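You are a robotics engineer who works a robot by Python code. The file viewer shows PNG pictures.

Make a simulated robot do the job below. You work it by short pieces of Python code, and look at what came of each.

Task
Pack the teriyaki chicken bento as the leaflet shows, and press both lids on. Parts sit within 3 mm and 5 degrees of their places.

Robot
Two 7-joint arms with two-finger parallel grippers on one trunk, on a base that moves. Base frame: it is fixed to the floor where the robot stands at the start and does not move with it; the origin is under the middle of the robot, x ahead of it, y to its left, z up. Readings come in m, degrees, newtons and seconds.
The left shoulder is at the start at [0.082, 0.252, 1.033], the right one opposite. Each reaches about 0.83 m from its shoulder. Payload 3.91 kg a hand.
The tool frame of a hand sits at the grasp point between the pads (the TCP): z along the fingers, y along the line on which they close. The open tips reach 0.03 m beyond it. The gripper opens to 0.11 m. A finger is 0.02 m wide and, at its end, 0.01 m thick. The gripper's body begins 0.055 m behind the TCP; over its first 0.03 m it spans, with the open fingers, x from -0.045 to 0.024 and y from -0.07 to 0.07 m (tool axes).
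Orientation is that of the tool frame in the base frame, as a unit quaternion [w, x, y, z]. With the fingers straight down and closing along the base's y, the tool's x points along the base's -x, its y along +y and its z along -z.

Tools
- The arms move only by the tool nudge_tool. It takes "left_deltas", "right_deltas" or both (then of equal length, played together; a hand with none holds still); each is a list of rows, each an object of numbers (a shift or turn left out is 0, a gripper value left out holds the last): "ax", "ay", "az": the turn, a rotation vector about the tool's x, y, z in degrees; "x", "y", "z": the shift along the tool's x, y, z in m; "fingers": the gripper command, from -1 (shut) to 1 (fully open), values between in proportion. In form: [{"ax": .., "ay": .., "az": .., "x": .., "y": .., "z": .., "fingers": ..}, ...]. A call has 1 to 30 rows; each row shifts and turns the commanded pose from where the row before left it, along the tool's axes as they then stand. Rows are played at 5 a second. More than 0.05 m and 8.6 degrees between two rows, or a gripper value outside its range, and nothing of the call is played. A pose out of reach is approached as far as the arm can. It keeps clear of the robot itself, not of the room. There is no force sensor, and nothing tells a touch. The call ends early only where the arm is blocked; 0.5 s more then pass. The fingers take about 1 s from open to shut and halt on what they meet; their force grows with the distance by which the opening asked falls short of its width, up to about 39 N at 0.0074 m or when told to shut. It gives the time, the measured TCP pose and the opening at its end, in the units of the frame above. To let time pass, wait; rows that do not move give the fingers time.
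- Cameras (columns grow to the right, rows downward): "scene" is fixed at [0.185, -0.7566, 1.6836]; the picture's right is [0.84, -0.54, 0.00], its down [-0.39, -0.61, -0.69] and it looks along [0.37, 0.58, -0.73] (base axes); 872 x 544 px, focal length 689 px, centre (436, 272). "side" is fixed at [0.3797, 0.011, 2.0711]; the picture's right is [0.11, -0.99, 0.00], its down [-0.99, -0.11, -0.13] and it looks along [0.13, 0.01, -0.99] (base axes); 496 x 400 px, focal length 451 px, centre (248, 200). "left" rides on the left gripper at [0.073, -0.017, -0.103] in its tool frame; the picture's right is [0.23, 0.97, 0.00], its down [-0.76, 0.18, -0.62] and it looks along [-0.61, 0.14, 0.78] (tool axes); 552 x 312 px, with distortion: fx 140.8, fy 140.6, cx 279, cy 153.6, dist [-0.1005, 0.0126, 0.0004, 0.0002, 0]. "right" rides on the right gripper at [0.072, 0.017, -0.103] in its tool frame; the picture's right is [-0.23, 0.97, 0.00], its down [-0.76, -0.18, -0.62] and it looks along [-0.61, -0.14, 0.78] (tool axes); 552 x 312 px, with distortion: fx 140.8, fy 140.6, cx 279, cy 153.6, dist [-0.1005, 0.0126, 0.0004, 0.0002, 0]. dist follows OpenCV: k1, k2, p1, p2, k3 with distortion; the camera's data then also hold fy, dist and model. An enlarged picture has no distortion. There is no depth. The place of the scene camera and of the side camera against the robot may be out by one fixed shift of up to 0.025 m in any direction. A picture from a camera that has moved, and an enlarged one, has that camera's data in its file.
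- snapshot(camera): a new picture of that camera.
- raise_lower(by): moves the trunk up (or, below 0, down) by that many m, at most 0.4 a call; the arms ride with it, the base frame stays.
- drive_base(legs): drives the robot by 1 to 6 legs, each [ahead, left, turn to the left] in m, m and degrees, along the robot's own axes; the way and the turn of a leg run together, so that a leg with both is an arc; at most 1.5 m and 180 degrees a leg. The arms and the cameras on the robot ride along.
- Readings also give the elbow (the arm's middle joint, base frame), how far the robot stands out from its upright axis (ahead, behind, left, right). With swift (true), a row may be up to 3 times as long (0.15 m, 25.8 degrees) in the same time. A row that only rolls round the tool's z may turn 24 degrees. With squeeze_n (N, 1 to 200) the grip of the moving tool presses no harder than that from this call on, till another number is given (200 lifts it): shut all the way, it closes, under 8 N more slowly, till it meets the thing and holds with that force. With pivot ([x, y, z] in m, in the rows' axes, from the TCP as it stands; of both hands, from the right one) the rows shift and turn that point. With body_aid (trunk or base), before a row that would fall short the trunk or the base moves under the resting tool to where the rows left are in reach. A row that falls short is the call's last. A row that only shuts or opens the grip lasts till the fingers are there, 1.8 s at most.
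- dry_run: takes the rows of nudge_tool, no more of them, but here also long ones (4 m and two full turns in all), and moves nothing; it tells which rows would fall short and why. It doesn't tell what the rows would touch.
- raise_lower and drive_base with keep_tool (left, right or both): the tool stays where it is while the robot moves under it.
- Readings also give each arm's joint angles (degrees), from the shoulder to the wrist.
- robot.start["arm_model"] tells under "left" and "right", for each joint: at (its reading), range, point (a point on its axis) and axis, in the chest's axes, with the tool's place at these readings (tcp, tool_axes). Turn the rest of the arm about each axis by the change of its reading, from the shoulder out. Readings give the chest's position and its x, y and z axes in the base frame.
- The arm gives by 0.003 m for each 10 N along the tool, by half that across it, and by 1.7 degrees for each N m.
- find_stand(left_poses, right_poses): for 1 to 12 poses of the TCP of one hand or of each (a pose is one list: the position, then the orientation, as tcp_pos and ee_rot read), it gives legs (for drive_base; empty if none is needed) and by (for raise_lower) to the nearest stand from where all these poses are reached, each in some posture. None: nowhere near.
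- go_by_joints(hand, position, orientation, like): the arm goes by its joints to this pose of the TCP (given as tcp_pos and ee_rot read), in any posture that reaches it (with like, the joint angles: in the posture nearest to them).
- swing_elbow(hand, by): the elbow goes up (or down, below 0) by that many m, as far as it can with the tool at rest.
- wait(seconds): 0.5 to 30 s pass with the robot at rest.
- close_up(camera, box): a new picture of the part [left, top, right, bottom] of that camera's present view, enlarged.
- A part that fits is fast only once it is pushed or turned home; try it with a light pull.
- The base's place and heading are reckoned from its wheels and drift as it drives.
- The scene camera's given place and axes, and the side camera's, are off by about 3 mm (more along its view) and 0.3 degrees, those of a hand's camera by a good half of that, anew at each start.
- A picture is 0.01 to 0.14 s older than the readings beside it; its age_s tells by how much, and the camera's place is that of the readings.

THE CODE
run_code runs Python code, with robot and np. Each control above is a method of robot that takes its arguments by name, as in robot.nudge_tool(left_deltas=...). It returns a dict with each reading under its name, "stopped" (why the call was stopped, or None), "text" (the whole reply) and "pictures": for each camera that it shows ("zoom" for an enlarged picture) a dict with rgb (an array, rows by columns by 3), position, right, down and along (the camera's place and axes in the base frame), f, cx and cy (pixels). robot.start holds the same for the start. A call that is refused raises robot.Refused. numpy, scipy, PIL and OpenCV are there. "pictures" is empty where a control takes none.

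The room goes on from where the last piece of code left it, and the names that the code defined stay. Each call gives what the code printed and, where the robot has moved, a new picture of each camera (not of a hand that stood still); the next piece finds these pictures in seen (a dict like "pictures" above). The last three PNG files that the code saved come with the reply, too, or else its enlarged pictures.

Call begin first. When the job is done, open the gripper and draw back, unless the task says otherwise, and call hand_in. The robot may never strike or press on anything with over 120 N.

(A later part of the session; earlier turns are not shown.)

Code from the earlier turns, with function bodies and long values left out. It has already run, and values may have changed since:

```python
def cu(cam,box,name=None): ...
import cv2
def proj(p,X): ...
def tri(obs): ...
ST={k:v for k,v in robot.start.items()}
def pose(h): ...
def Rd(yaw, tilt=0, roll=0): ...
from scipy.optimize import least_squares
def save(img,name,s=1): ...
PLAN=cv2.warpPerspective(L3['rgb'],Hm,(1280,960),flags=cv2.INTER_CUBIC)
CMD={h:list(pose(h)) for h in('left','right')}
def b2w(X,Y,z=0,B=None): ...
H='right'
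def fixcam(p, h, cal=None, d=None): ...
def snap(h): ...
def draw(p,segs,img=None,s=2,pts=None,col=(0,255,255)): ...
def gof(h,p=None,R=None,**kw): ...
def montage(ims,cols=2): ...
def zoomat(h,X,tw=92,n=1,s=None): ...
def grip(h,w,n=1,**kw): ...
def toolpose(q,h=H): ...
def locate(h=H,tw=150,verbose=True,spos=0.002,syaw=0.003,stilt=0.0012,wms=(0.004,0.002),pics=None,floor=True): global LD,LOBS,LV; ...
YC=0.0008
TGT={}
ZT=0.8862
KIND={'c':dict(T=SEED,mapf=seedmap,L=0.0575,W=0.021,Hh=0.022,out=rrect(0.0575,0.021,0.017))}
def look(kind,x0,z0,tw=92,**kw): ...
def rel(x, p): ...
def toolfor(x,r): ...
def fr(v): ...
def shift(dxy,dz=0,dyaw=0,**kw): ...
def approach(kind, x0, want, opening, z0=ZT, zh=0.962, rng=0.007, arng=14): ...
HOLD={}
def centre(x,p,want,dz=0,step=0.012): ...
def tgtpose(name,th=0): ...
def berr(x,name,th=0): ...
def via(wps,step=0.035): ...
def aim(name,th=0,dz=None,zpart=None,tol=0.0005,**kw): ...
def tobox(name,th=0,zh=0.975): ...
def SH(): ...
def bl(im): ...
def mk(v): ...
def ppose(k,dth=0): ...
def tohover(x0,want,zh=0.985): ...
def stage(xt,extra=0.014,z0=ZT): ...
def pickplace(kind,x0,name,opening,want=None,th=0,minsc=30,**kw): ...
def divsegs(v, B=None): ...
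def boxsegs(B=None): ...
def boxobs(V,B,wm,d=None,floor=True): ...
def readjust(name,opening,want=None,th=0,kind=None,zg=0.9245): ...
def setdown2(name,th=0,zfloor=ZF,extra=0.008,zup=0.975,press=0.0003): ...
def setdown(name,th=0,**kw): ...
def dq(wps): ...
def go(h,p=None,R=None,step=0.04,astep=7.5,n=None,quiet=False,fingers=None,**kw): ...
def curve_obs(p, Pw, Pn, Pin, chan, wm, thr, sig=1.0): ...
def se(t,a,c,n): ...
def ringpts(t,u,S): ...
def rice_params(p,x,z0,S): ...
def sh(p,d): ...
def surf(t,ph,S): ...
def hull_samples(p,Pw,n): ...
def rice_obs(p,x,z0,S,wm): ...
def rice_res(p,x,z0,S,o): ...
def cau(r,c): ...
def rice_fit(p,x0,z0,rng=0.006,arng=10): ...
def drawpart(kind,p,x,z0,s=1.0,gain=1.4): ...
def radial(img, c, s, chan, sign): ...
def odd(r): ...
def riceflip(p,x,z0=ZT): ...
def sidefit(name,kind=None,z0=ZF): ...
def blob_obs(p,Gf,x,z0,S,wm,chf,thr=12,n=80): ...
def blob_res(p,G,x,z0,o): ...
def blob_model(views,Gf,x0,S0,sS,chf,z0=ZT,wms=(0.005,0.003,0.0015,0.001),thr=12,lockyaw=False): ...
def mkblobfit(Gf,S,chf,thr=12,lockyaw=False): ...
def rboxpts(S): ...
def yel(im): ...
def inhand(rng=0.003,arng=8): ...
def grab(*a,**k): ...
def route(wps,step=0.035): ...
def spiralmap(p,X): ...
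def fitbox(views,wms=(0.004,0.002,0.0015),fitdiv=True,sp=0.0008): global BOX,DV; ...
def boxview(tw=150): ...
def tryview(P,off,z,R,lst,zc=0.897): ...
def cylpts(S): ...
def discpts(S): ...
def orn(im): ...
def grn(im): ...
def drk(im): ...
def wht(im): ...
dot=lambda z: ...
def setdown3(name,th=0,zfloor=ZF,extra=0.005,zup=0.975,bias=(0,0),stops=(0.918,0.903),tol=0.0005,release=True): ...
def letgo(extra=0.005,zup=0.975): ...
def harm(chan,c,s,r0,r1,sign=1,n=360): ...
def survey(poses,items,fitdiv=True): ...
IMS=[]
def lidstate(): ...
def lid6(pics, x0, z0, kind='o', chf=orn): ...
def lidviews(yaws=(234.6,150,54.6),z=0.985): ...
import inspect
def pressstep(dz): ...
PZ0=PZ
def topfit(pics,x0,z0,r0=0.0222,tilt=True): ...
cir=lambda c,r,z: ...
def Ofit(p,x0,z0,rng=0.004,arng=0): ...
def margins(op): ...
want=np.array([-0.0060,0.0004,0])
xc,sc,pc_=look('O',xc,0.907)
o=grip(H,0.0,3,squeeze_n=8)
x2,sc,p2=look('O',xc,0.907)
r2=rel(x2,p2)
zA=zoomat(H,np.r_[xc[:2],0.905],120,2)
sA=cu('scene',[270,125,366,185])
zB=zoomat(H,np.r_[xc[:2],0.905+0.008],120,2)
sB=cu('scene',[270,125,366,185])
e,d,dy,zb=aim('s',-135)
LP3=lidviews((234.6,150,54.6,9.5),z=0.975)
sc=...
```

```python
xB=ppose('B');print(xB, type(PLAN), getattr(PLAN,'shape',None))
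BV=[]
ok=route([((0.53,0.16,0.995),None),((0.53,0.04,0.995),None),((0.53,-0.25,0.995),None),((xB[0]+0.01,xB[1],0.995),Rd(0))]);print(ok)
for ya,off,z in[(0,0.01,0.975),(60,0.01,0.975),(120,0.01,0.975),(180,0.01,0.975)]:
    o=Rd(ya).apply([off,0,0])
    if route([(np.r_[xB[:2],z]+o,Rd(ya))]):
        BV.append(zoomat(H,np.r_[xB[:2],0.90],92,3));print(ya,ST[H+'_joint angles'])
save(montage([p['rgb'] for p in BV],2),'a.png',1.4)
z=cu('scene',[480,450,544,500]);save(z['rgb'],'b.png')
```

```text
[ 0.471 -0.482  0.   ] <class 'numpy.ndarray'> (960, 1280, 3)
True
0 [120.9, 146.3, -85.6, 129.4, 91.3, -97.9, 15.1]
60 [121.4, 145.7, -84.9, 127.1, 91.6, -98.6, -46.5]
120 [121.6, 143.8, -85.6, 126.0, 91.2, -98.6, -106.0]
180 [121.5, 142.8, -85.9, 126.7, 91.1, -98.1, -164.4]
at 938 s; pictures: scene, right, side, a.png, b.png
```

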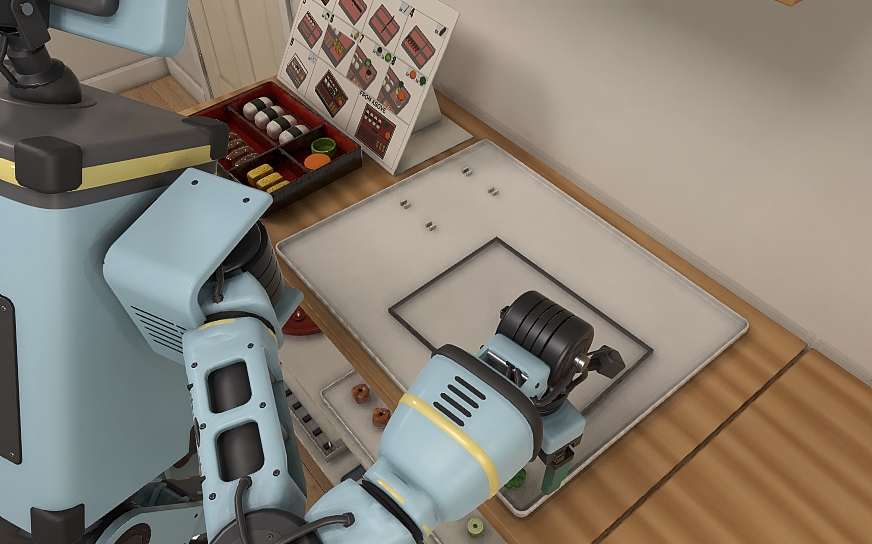

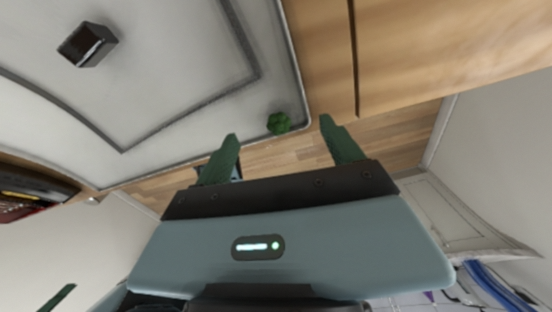

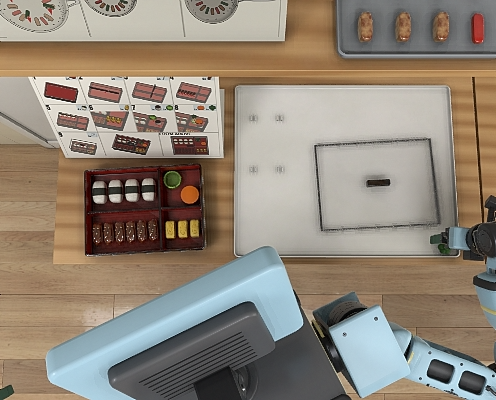

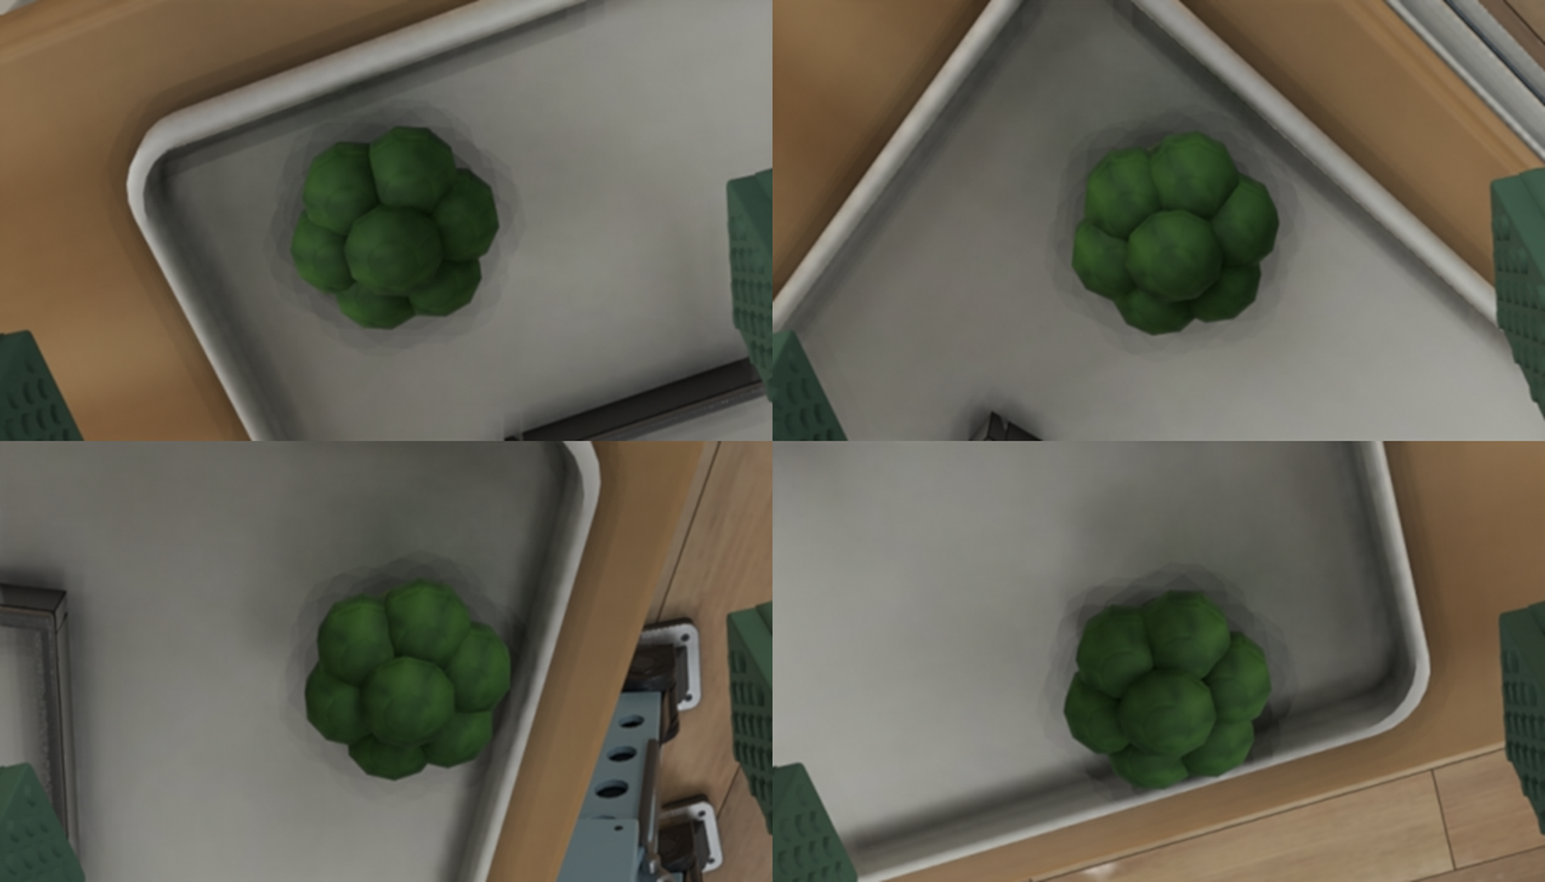

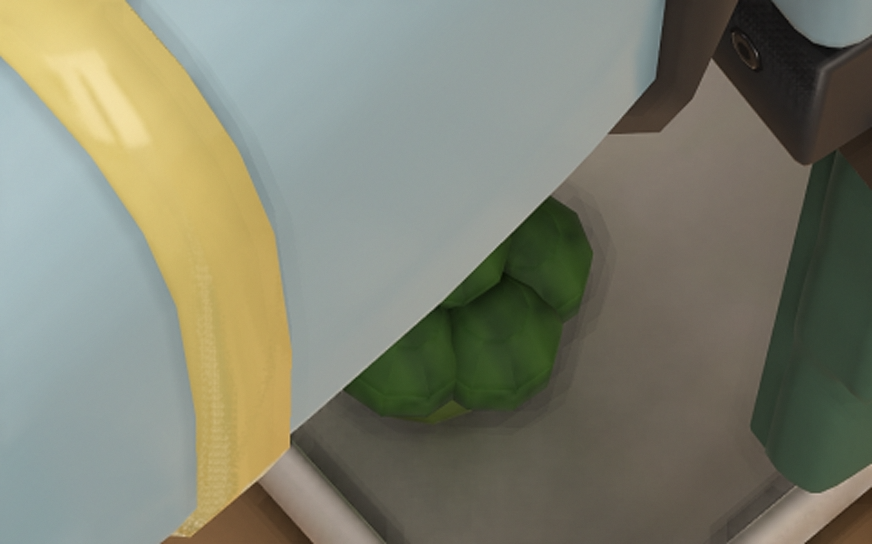

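```python
BS=[]
for P,ya in[((0.50,-0.62,0.945),180),((0.52,-0.66,0.945),90),((0.52,-0.66,0.945),0)]:
    if route([(np.r_[P[:2],0.985],Rd(ya)),(P,Rd(ya))]):
        s=snap(H);print(ya,proj(s,np.r_[xB[:2],0.90]),ST[H+'_joint angles'])
        BS.append(zoomat(H,np.r_[xB[:2],0.90],92,3))
        gof(H,np.r_[P[:2],0.985],quiet=True)
z=cu('scene',[480,450,544,500])
save(montage([p['rgb'] for p in BS]+[cv2.resize(z['rgb'],(505,315))],2),'a.png',1.4)
save(PLAN,'b.png')
```

```text
ROUTE -0: right hand would fall short: row 1, 2, 3 (row 1: joint 7 at its end (1 is at the shoulder); short by 0.019 m and 1.0 degrees; another posture of the a
180 [192.2575 160.8431] [120.5, 139.0, -90.8, 98.1, 87.3, -92.4, 170.8]
90 [323.3871 202.3885] [117.6, 133.4, -90.7, 85.3, 89.3, -90.1, -106.1]
0 [443.2276  48.9187] [120.8, 133.6, -92.0, 86.0, 86.2, -91.5, -15.5]
at 966 s; pictures: scene, right, side, a.png, b.png
```

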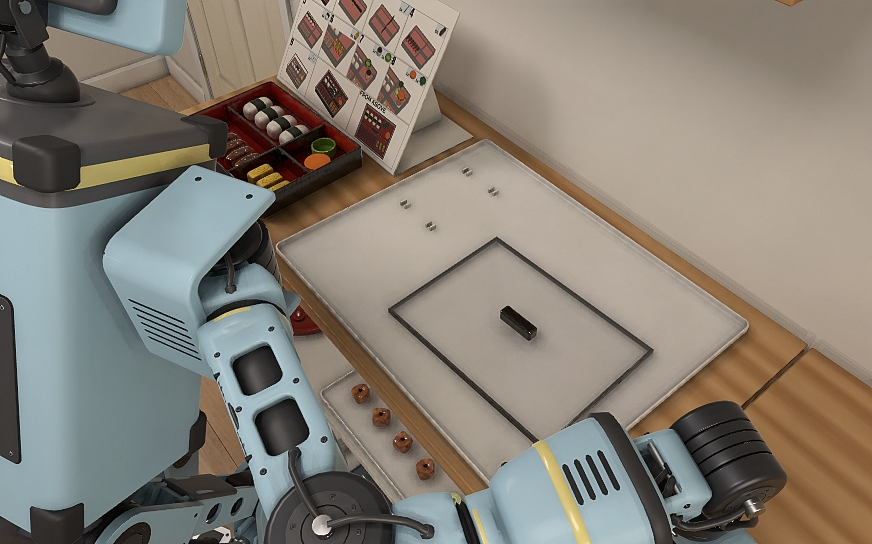

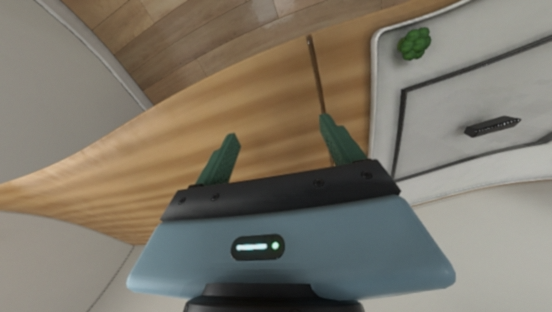

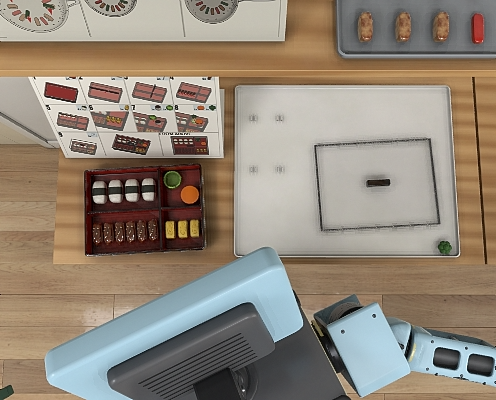

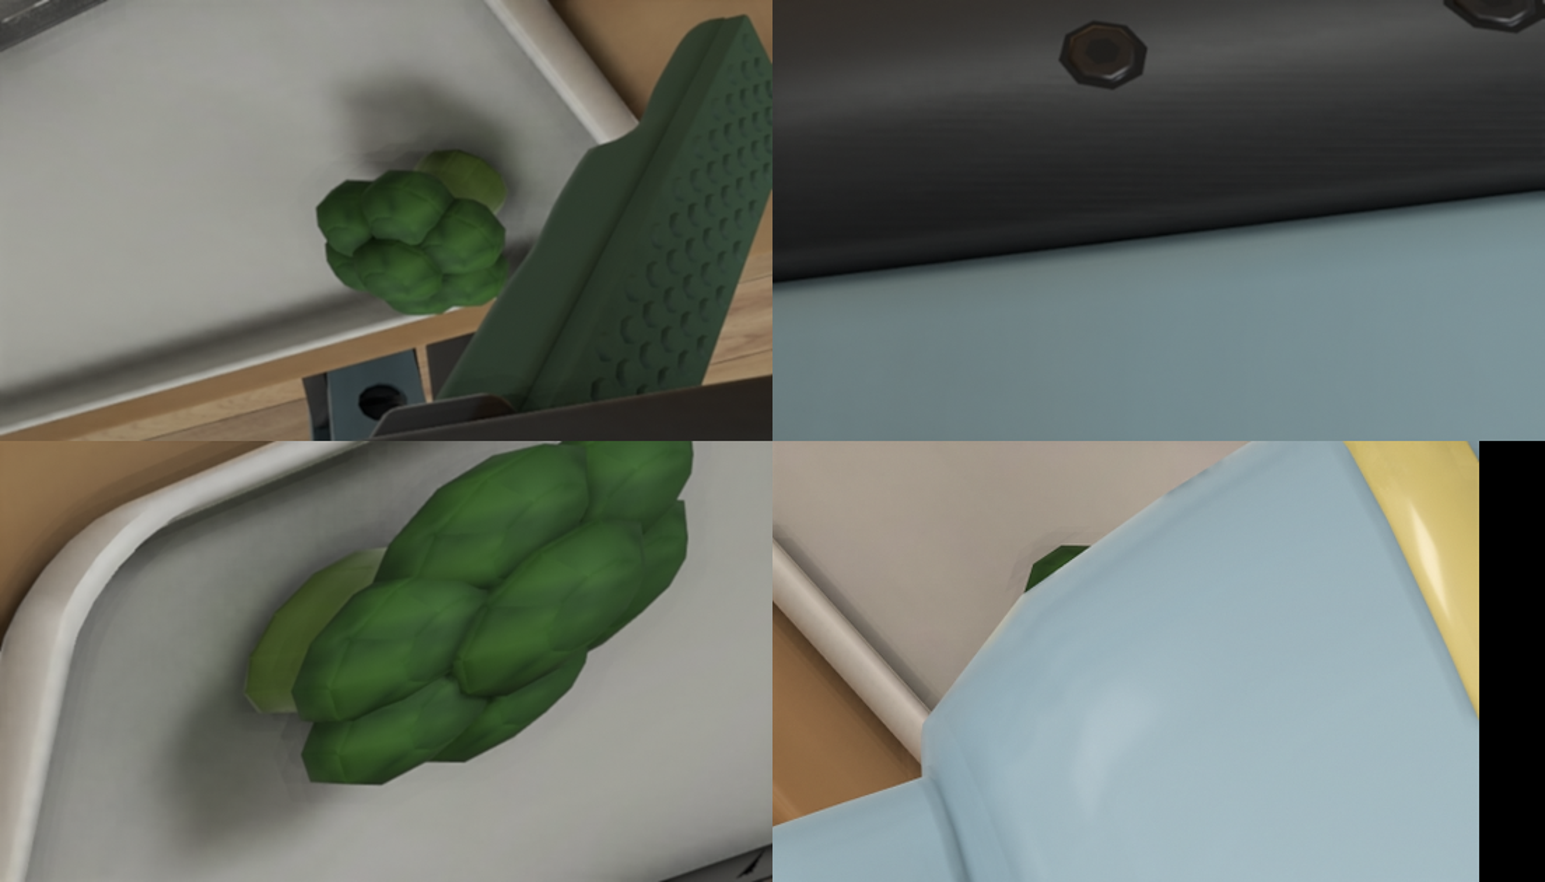

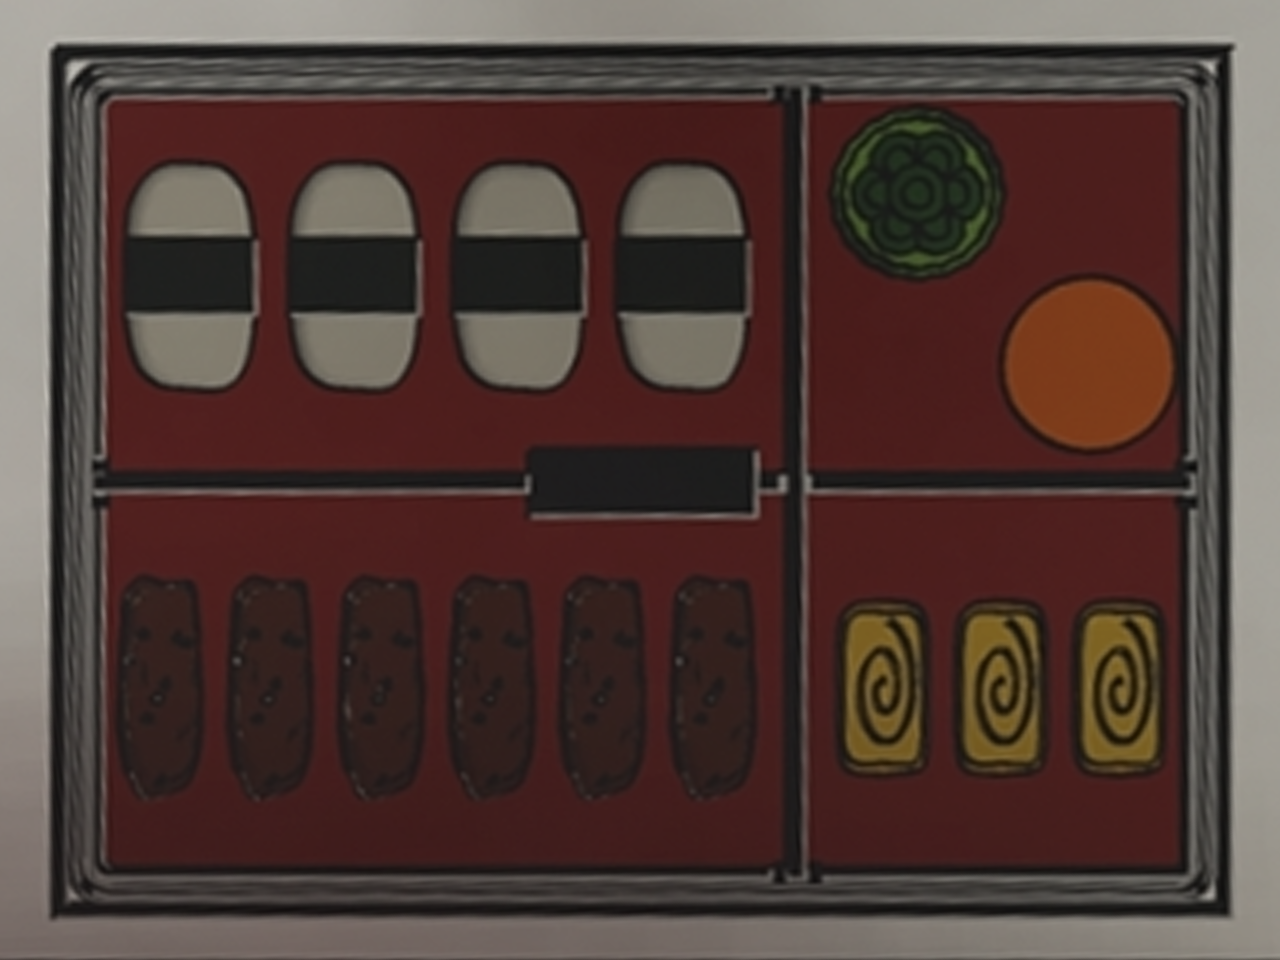

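```python
def gch(im): im=im.astype(np.float32);return 255*(im[...,1]-0.5*(im[...,0]+im[...,2]))/(im.sum(-1)+30)
def bsph(x,z0,S):
    a,rs,h1,rc,h2=S[:5];an=np.radians(x[2]+90+60*np.arange(6))
    C=np.vstack([np.c_[x[0]+a*np.cos(an),x[1]+a*np.sin(an),np.full(6,z0+h1)],[x[0],x[1],z0+h2]]);return C,np.r_[[rs]*6,rc]
BA48=np.linspace(0,2*np.pi,48,endpoint=False)
def bsil(p,x,z0,S,dA=0,k=1):
    C,Rr=bsph(x,z0,S);out=[]
    for c,r in zip(C,Rr):
        d=c-p['position'];D=np.linalg.norm(d);d/=D;u=np.cross(d,p['right']);u/=np.linalg.norm(u);w=np.cross(d,u)
        rr=r*np.sqrt(1-(r/D)**2)*k;cc=c-d*r*r/D
        out.append(cc+rr*(np.cos(BA48+dA)[:,None]*u+np.sin(BA48+dA)[:,None]*w))
    return np.vstack(out)
def bvis(p,x,z0,S,stem=True):
    P=bsil(p,x,z0,S);C,Rr=bsph(x,z0,S);d=P-p['position'];d/=np.linalg.norm(d,axis=1)[:,None];vis=np.ones(len(P),bool);own=np.repeat(np.arange(7),48)
    for j,(c,r) in enumerate(zip(C,Rr)):
        q=c-p['position'];dist=np.linalg.norm(np.cross(d,q),axis=1);vis&=(own==j)|(dist>r+0.0006)
    if stem:
        for z in np.linspace(0,0.015,6):
            t=(z0+z-p['position'][2])/d[:,2];Q=p['position'][:2]+d[:,:2]*t[:,None];vis&=np.linalg.norm(Q-x[:2],axis=1)>0.0115
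    return vis
def bobs(p,x,z0,S,wm,thr=8,chf=gch):
    vis=np.where(bvis(p,x,z0,S))[0]
    ok,e,nn,sc=curve_obs(p,bsil(p,x,z0,S)[vis],bsil(p,x,z0,S,0.02)[vis],bsil(p,x,z0,S,0,0.5)[vis],chf(p['rgb']),wm,thr);return vis[ok],e[ok],nn[ok],sc,len(vis)
def bres(p,x,z0,S,o): return ((proj(p,bsil(p,x,z0,S)[o[0]]).reshape(-1,2)-o[1])*o[2]).sum(1)/o[3]
def bdraw(p,x,z0,S,s=1.4):
    img=cv2.resize(p['rgb'],None,fx=s,fy=s,interpolation=cv2.INTER_CUBIC);P=bsil(p,x,z0,S);vis=bvis(p,x,z0,S,False)
    for q,vv,k in zip(proj(p,P),vis,np.repeat(np.arange(7),48)):
        if vv or k==6: cv2.circle(img,tuple(np.round(((q+.5)*s-.5)*16).astype(int)),16,(255,0,255),-1,cv2.LINE_AA,4)
    return draw(p,[cir(x,S[5],z0)],img,s)
cents=[]
for p in BV:
    m=gch(p['rgb'])>25;m[:,:120]=0;m[:,440:]=0;yy,xx=np.nonzero(m);cents.append([xx.mean(),yy.mean()])
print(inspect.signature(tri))
def tri2(ps,uvs):
    f=lambda X:np.concatenate([proj(p,X).ravel()-u for p,u in zip(ps,uvs)]);return least_squares(f,np.r_[xB[:2],0.9]).x
Xc=tri2(BV,cents);print(Xc)
S=np.array([0.0095,0.0075,Xc[2]-ZT,0.0075,Xc[2]-ZT+0.005,0.009]);views=BV+[BS[0],BS[2]];nv=len(views)
v=np.r_[Xc[:2],0,S[:5],np.zeros(3*nv)]
for wm in(0.004,0.002,0.0012,0.001):
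    dd=v[8:].reshape(nv,3);obs=[bobs(sh(p,d),v[:3],ZT,v[3:8],wm) for p,d in zip(views,dd)]
    def f(v):
        d=v[8:].reshape(nv,3)
        return np.r_[cau(np.concatenate([bres(sh(p,d[i]),v[:3],ZT,v[3:8],o) for i,(p,o) in enumerate(zip(views,obs))]),max(wm/4,0.0004)),(d*[1,1,2.5]).ravel(),(v[3:8]-S[:5])*[.02,.02,.01,.3,.2]]
    v=least_squares(f,v,x_scale=np.r_[1e-3,1e-3,2,[1e-3]*(5+3*nv)]).x
print(v[:3],np.round(v[3:8]*1000,1),np.round(v[8:].reshape(nv,3)*1000,1))
xB=v[:3].copy();SB=np.r_[v[3:8],0.009]
save(montage([bdraw(sh(p,d),xB,ZT,SB) for p,d in zip(views,v[8:].reshape(nv,3))],2),'a.png')
```

```text
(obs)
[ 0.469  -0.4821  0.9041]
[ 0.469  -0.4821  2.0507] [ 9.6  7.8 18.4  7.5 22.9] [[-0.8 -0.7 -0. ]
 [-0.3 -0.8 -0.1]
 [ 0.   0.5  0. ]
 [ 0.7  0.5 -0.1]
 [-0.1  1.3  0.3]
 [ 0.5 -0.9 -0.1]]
at 966 s; pictures: a.png
```

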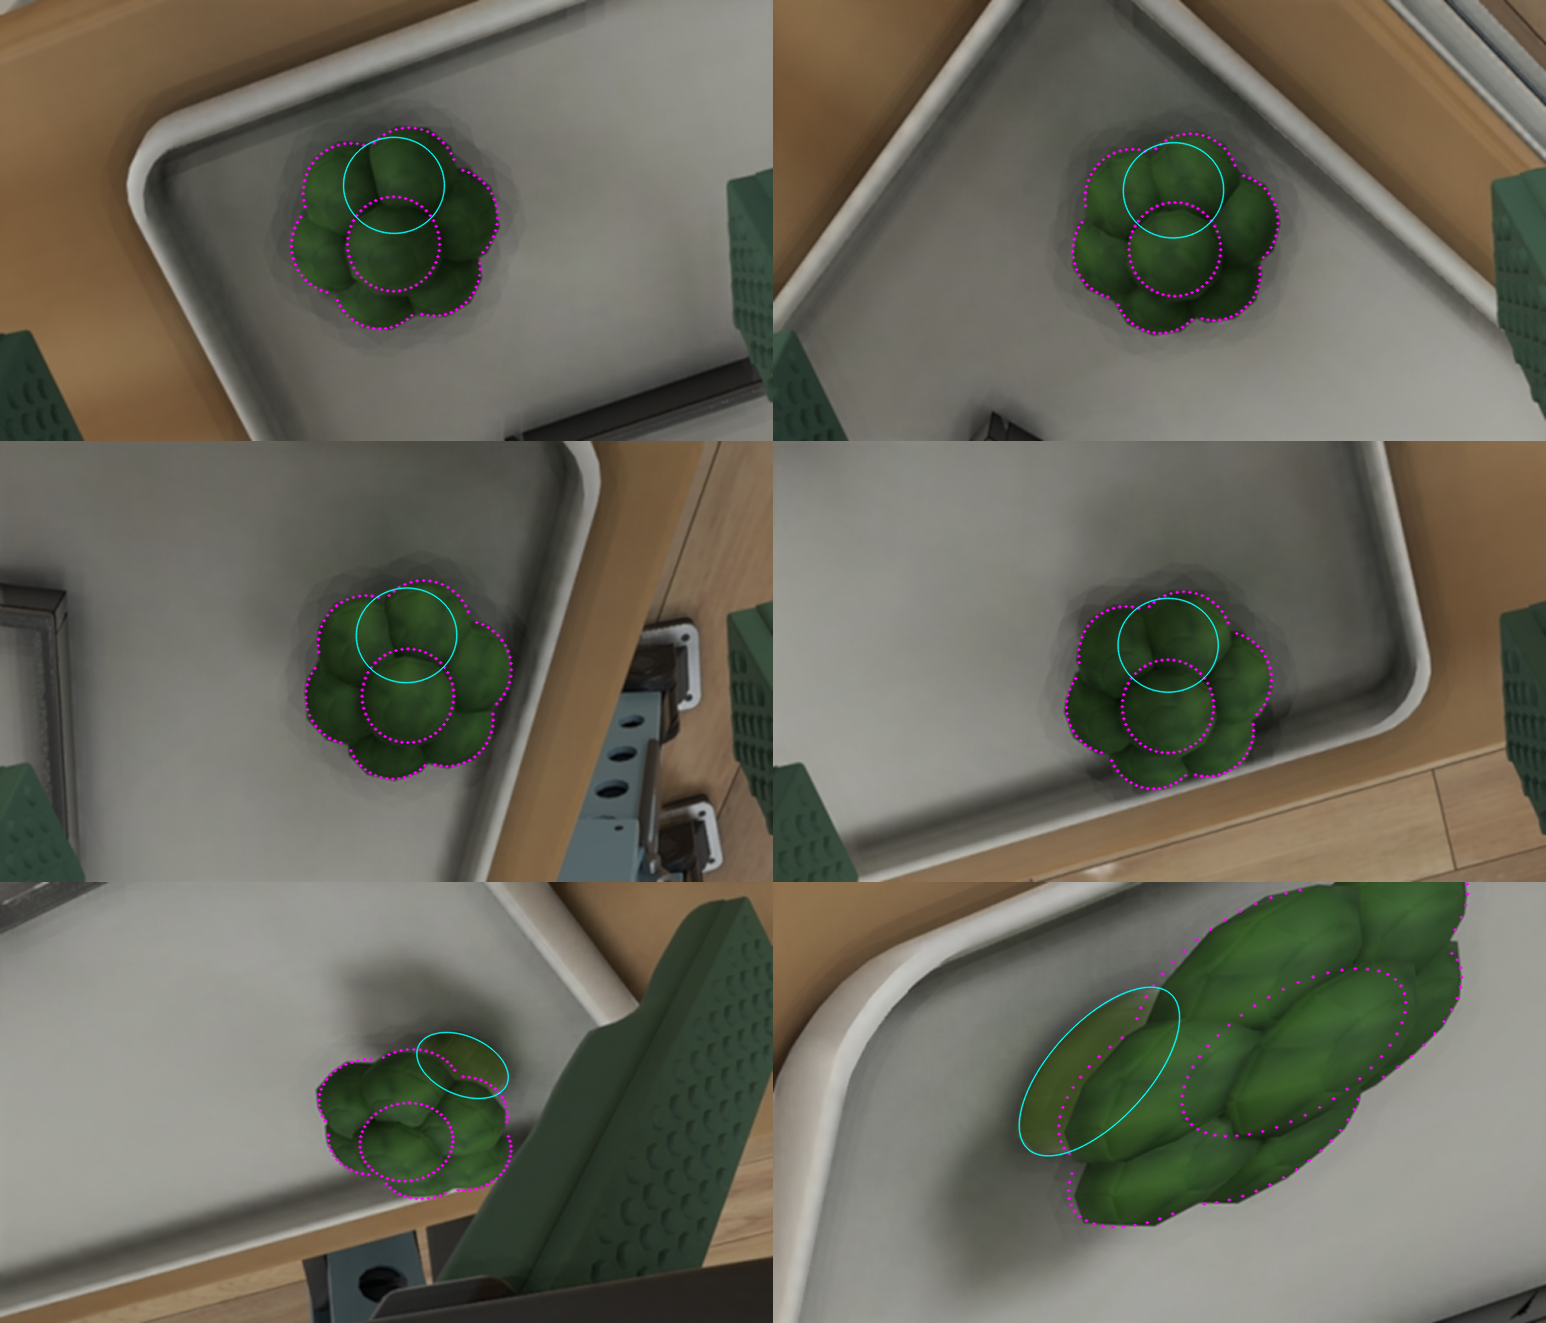

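```python
def mkB(chf,thr=8):
    def fit(p,x0,z0,rng=0.004,arng=10):
        x=np.array(x0,float)
        for wm in(max(rng,0.003),0.002,0.0012):
            o=bobs(p,x,z0,SB,wm,thr,chf)
            x=least_squares(lambda v:np.r_[cau(bres(p,v,z0,SB,o),max(wm/6,0.0004)),(v-x0)*[.01,.01,1e-5]],x,x_scale=[1e-3,1e-3,2]).x
        return x,100*(np.abs(bres(p,x,z0,SB,o))<0.0006).sum()/o[4]
    return fit
KIND['B']=dict(KIND['O']);KIND['B'].update(fit=mkB(gch),L=0.035,Hh=0.028)
_drawpart=drawpart
def drawpart(kind,p,x,z0):
    return bdraw(p,x,z0,SB,1) if kind[0]=='B' else _drawpart(kind,p,x,z0)
TGT['B']=(TGT['g'][0]-0.0002,TGT['g'][1]+0.0004)
# the green cup's floor, from located box views
G=b2w(TGT['g'][0]-0.0004,TGT['g'][1]+0.0008)
ims=[]
for p in (PZ0[0],PZ0[3]):
    ims.append(draw(p,[cir(G,0.019,0.9046),cir(G,0.019,0.891)],s=2))
save(montage(ims,1),'b.png')
WB=np.array([-0.003,YC,-30.])
IMS.clear()
ok=tohover(xB,WB);print(ok)
xc,rc,pc_=approach('B',xB,WB,0.046,zh=0.962)
save(montage(IMS,1),'a.png',1.5)
```

```text
True
seen (468.0,-481.1,2.0) score 100.0 rel (-2.0,3.3,-29.9)
at 970 s; pictures: scene, right, side, b.png, a.png
```

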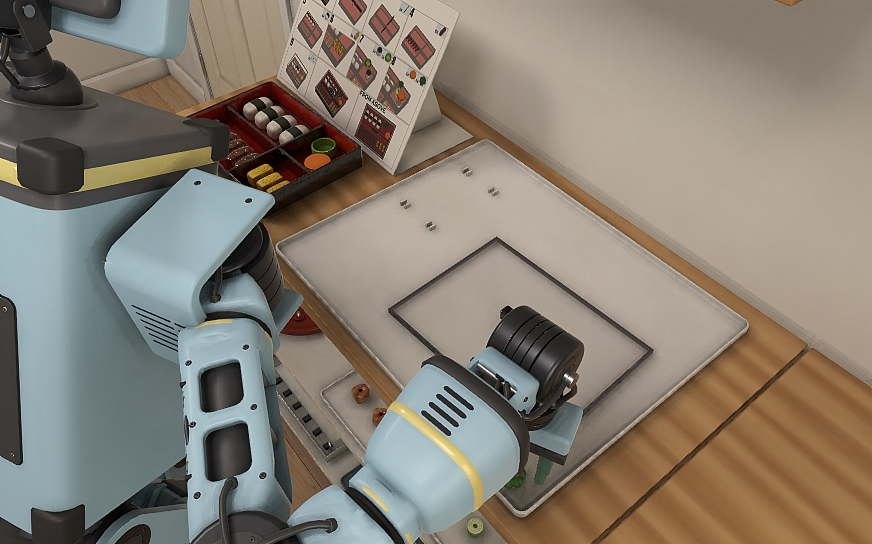

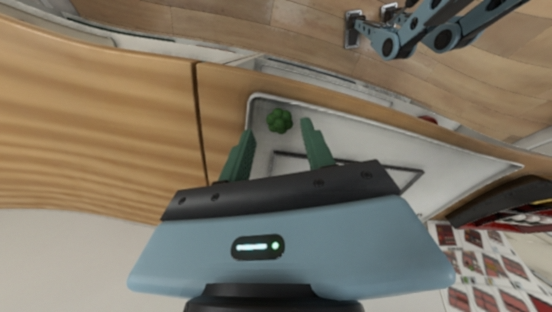

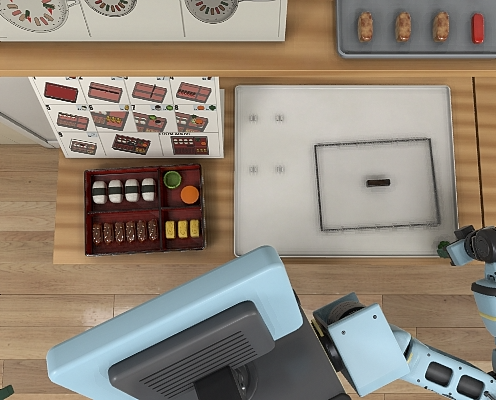

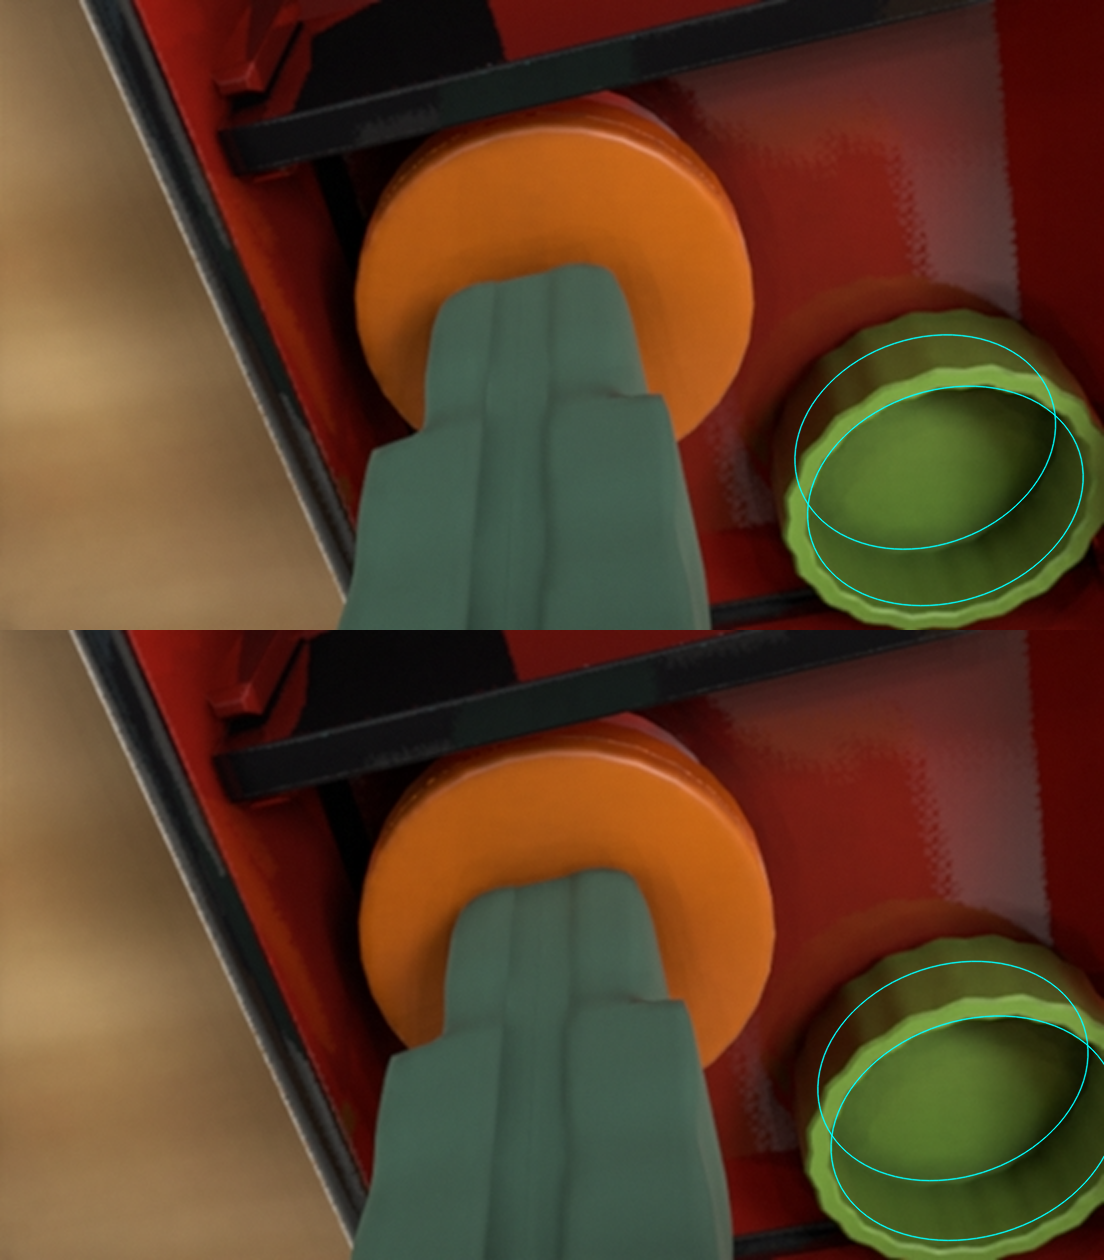

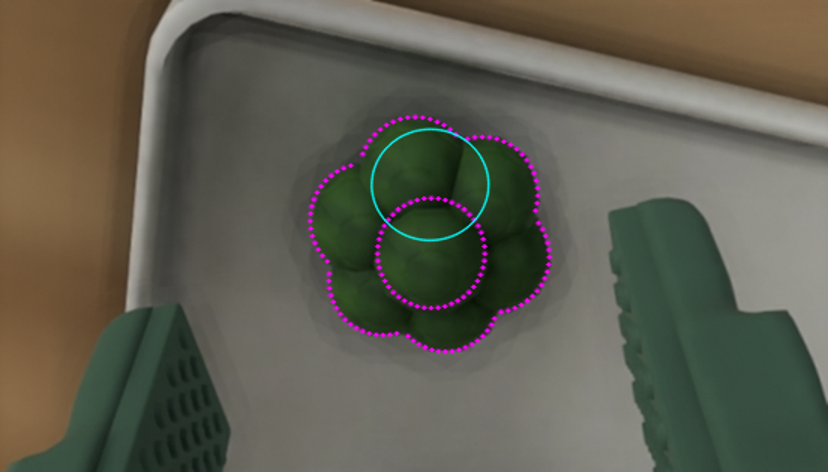

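```python
IMS.clear()
centre(xc,pc_,WB,dz=-0.014);xc,sc,pc_=look('B',xc,ZT,rng=0.004);print(fr(rel(xc,pc_)),toolpose(pc_)[0][2],CMD[H][0][2])
z=0.5*(toolpose(pc_)[0][2]+CMD[H][0][2])
centre(xc,pc_,WB,dz=0.9307-z,step=0.006)
for i in range(3):
    xc,sc,pc_=look('B',xc,ZT,rng=0.004);r=rel(xc,pc_);print(fr(r),sc,toolpose(pc_)[0][2],pose(H)[0][2],CMD[H][0][2])
    z=(toolpose(pc_)[0][2]*2+CMD[H][0][2])/3
    if abs(r[0]-WB[0])<0.0008 and abs(r[1]-WB[1])<0.0006 and abs(z-0.9307)<0.0006: break
    centre(xc,pc_,WB,dz=(0.9307-z)*0.8)
save(montage(IMS[-2:],2),'a.png',1.4)
```

```text
(-3.8,0.3,-29.8) 0.9474127874662908 0.94764
(-3.6,0.8,-29.9) 100.0 0.9320152294720625 0.9324 0.9308136062668545
(-1.3,0.8,-29.8) 100.0 0.9313730578755122 0.9317 0.9300818555439265
(-3.4,0.2,-29.8) 100.0 0.9312282314359135 0.9304 0.9298877298652729
at 974 s; pictures: scene, right, side, a.png
```

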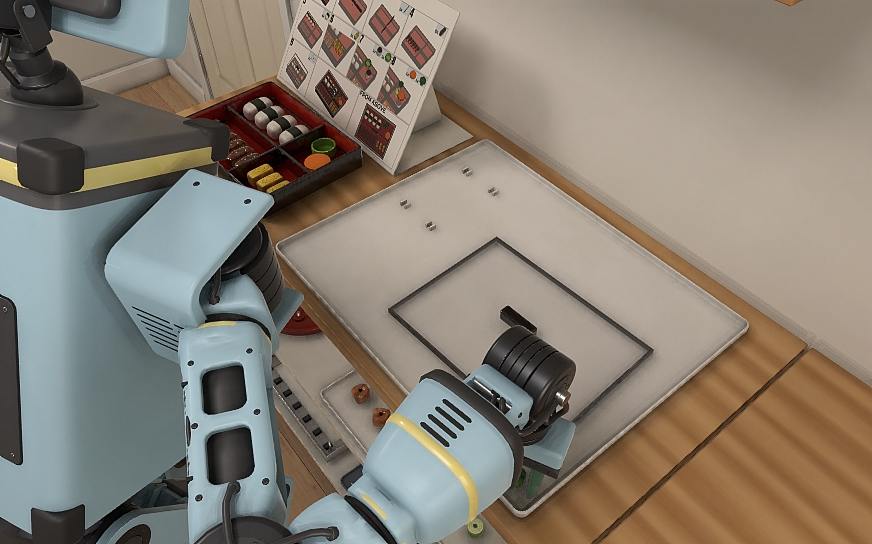

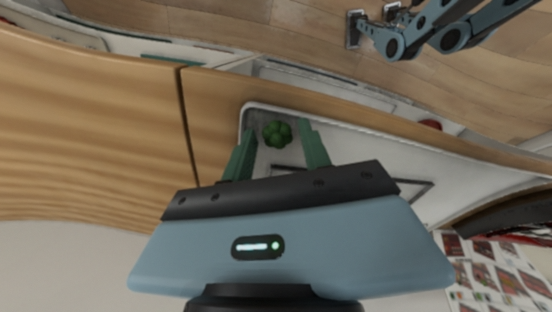

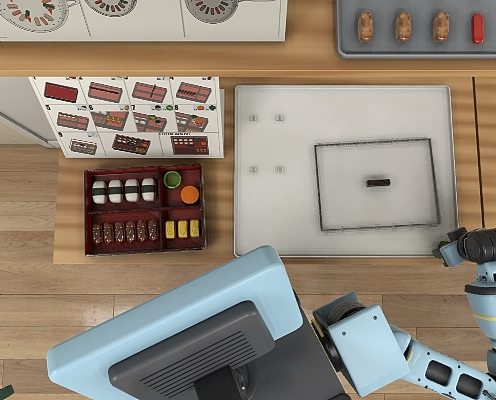

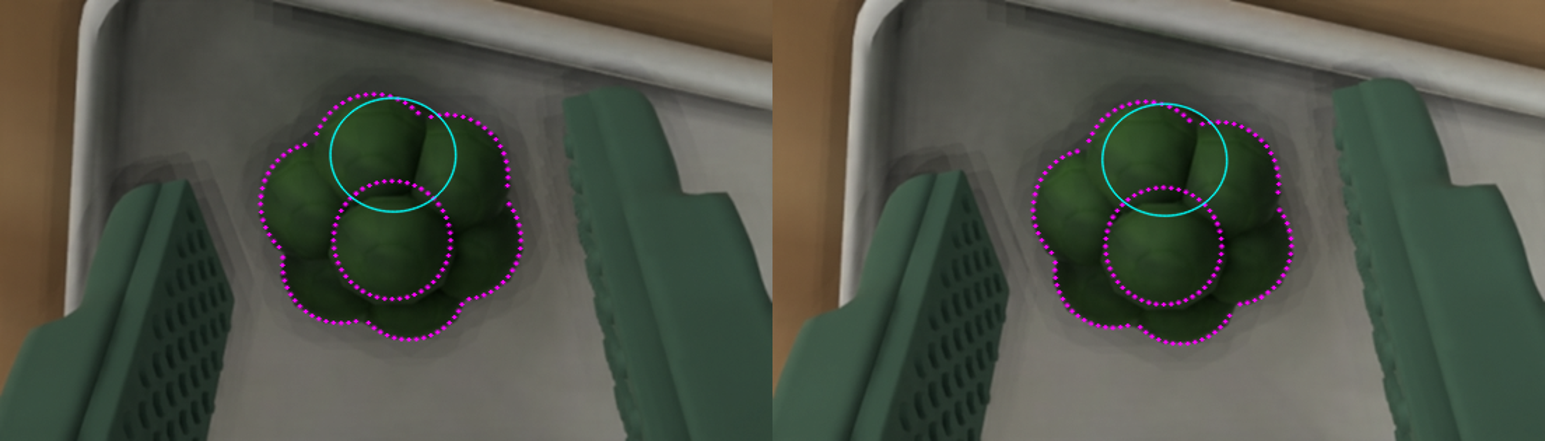

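```python
IMS.clear()
print(grip(H,0.038,3,squeeze_n=6))
o=grip(H,0.0,4,squeeze_n=6)
x2,sc,p2=look('B',xc,ZT,rng=0.004);r2=rel(x2,p2);zt=(2*toolpose(p2)[0][2]+toolpose(pc_)[0][2]+CMD[H][0][2])/4
print('shut',o,fr(r2),sc,zt)
HOLD.update(kind='B',r=r2,dz=zt-ZT,open=o,sc=0)
go(H,CMD[H][0]+[0,0,0.004],step=0.002,quiet=True);inhand();print(ST[H+'_opening'])
save(montage(IMS[-2:],2),'a.png',1.4)
```

```text
0.0371
shut 0.0329 (-3.3,0.7,-29.8) 54.54545454545455 0.9309429898056127
in hand (-3.1,0.8,-29.8) score 55.8 open 0.0329 
0.0329
at 978 s; pictures: scene, right, side, a.png
```

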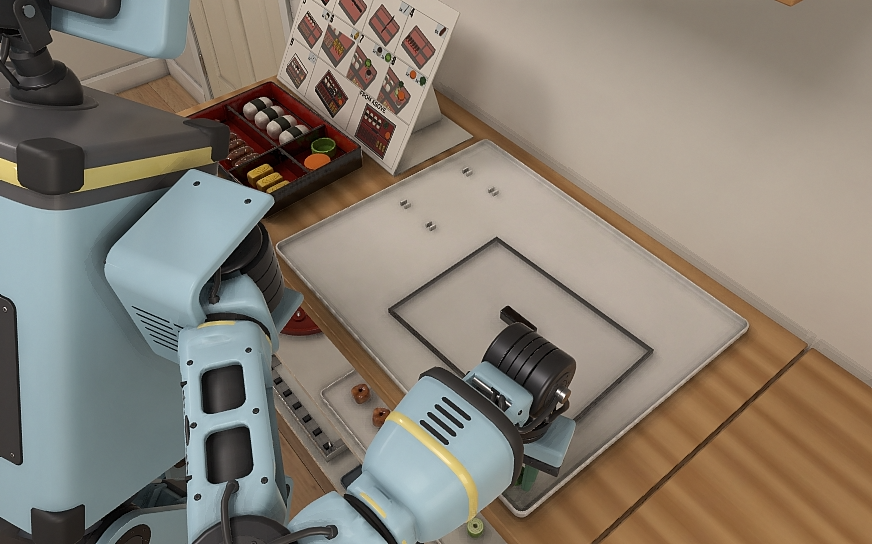

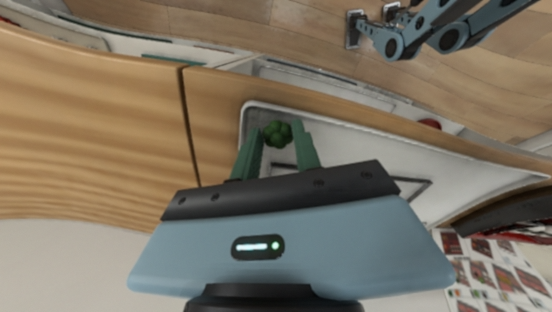

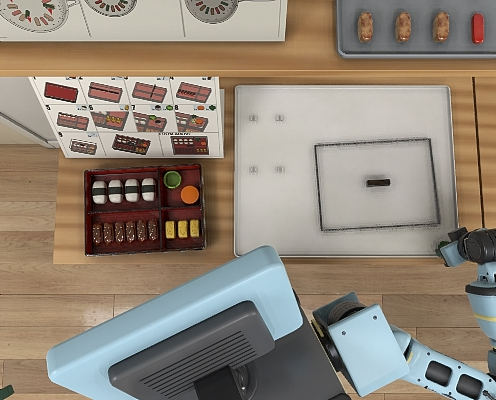

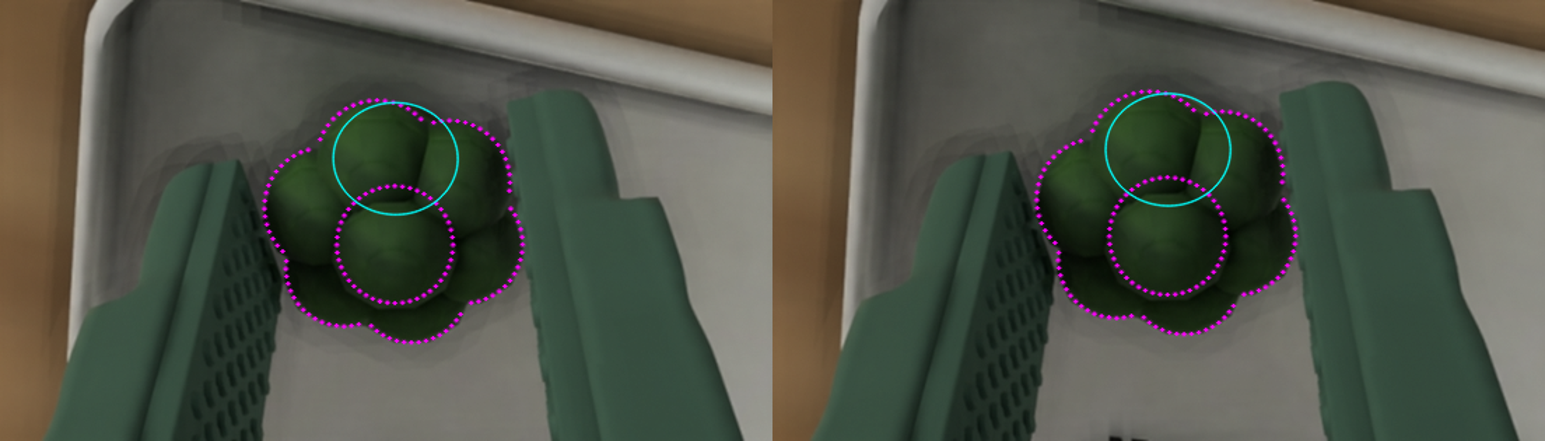

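```python
IMS.clear()
gof(H,np.r_[CMD[H][0][:2],0.995],step=0.012,quiet=True);inhand()
xy,ya=toolfor(tgtpose('B',0),HOLD['r']);print(xy,ya)
ok=route([((0.53,-0.40,0.997),None),((0.53,0.04,0.997),None),((0.53,0.17,0.997),None),((*xy,0.997),Rd(ya)),((*xy,0.982),Rd(ya))],step=0.025);print(ok)
inhand();e,d,dy,zb=aim('B',0);print(ST[H+'_joint angles'])
p=fixcam(zoomat(H,b2w(*TGT['B'],0.92),130,2),H,None,LD);save(p['rgb'],'a.png',2)
```

```text
in hand (-3.2,0.9,-30.1) score 56.4 open 0.0329 
[0.5652 0.2277] 39.73961443581794
True
in hand (-3.3,0.9,-31.1) score 51.9 open 0.0329 
aim (-0.2,1.6,-0.9) bottom 0.9377 d [-0.3 -0.2 -0.9]
[115.2, 12.8, -82.8, 78.2, 87.5, -96.4, 57.2]
at 988 s; pictures: scene, right, side, a.png
```

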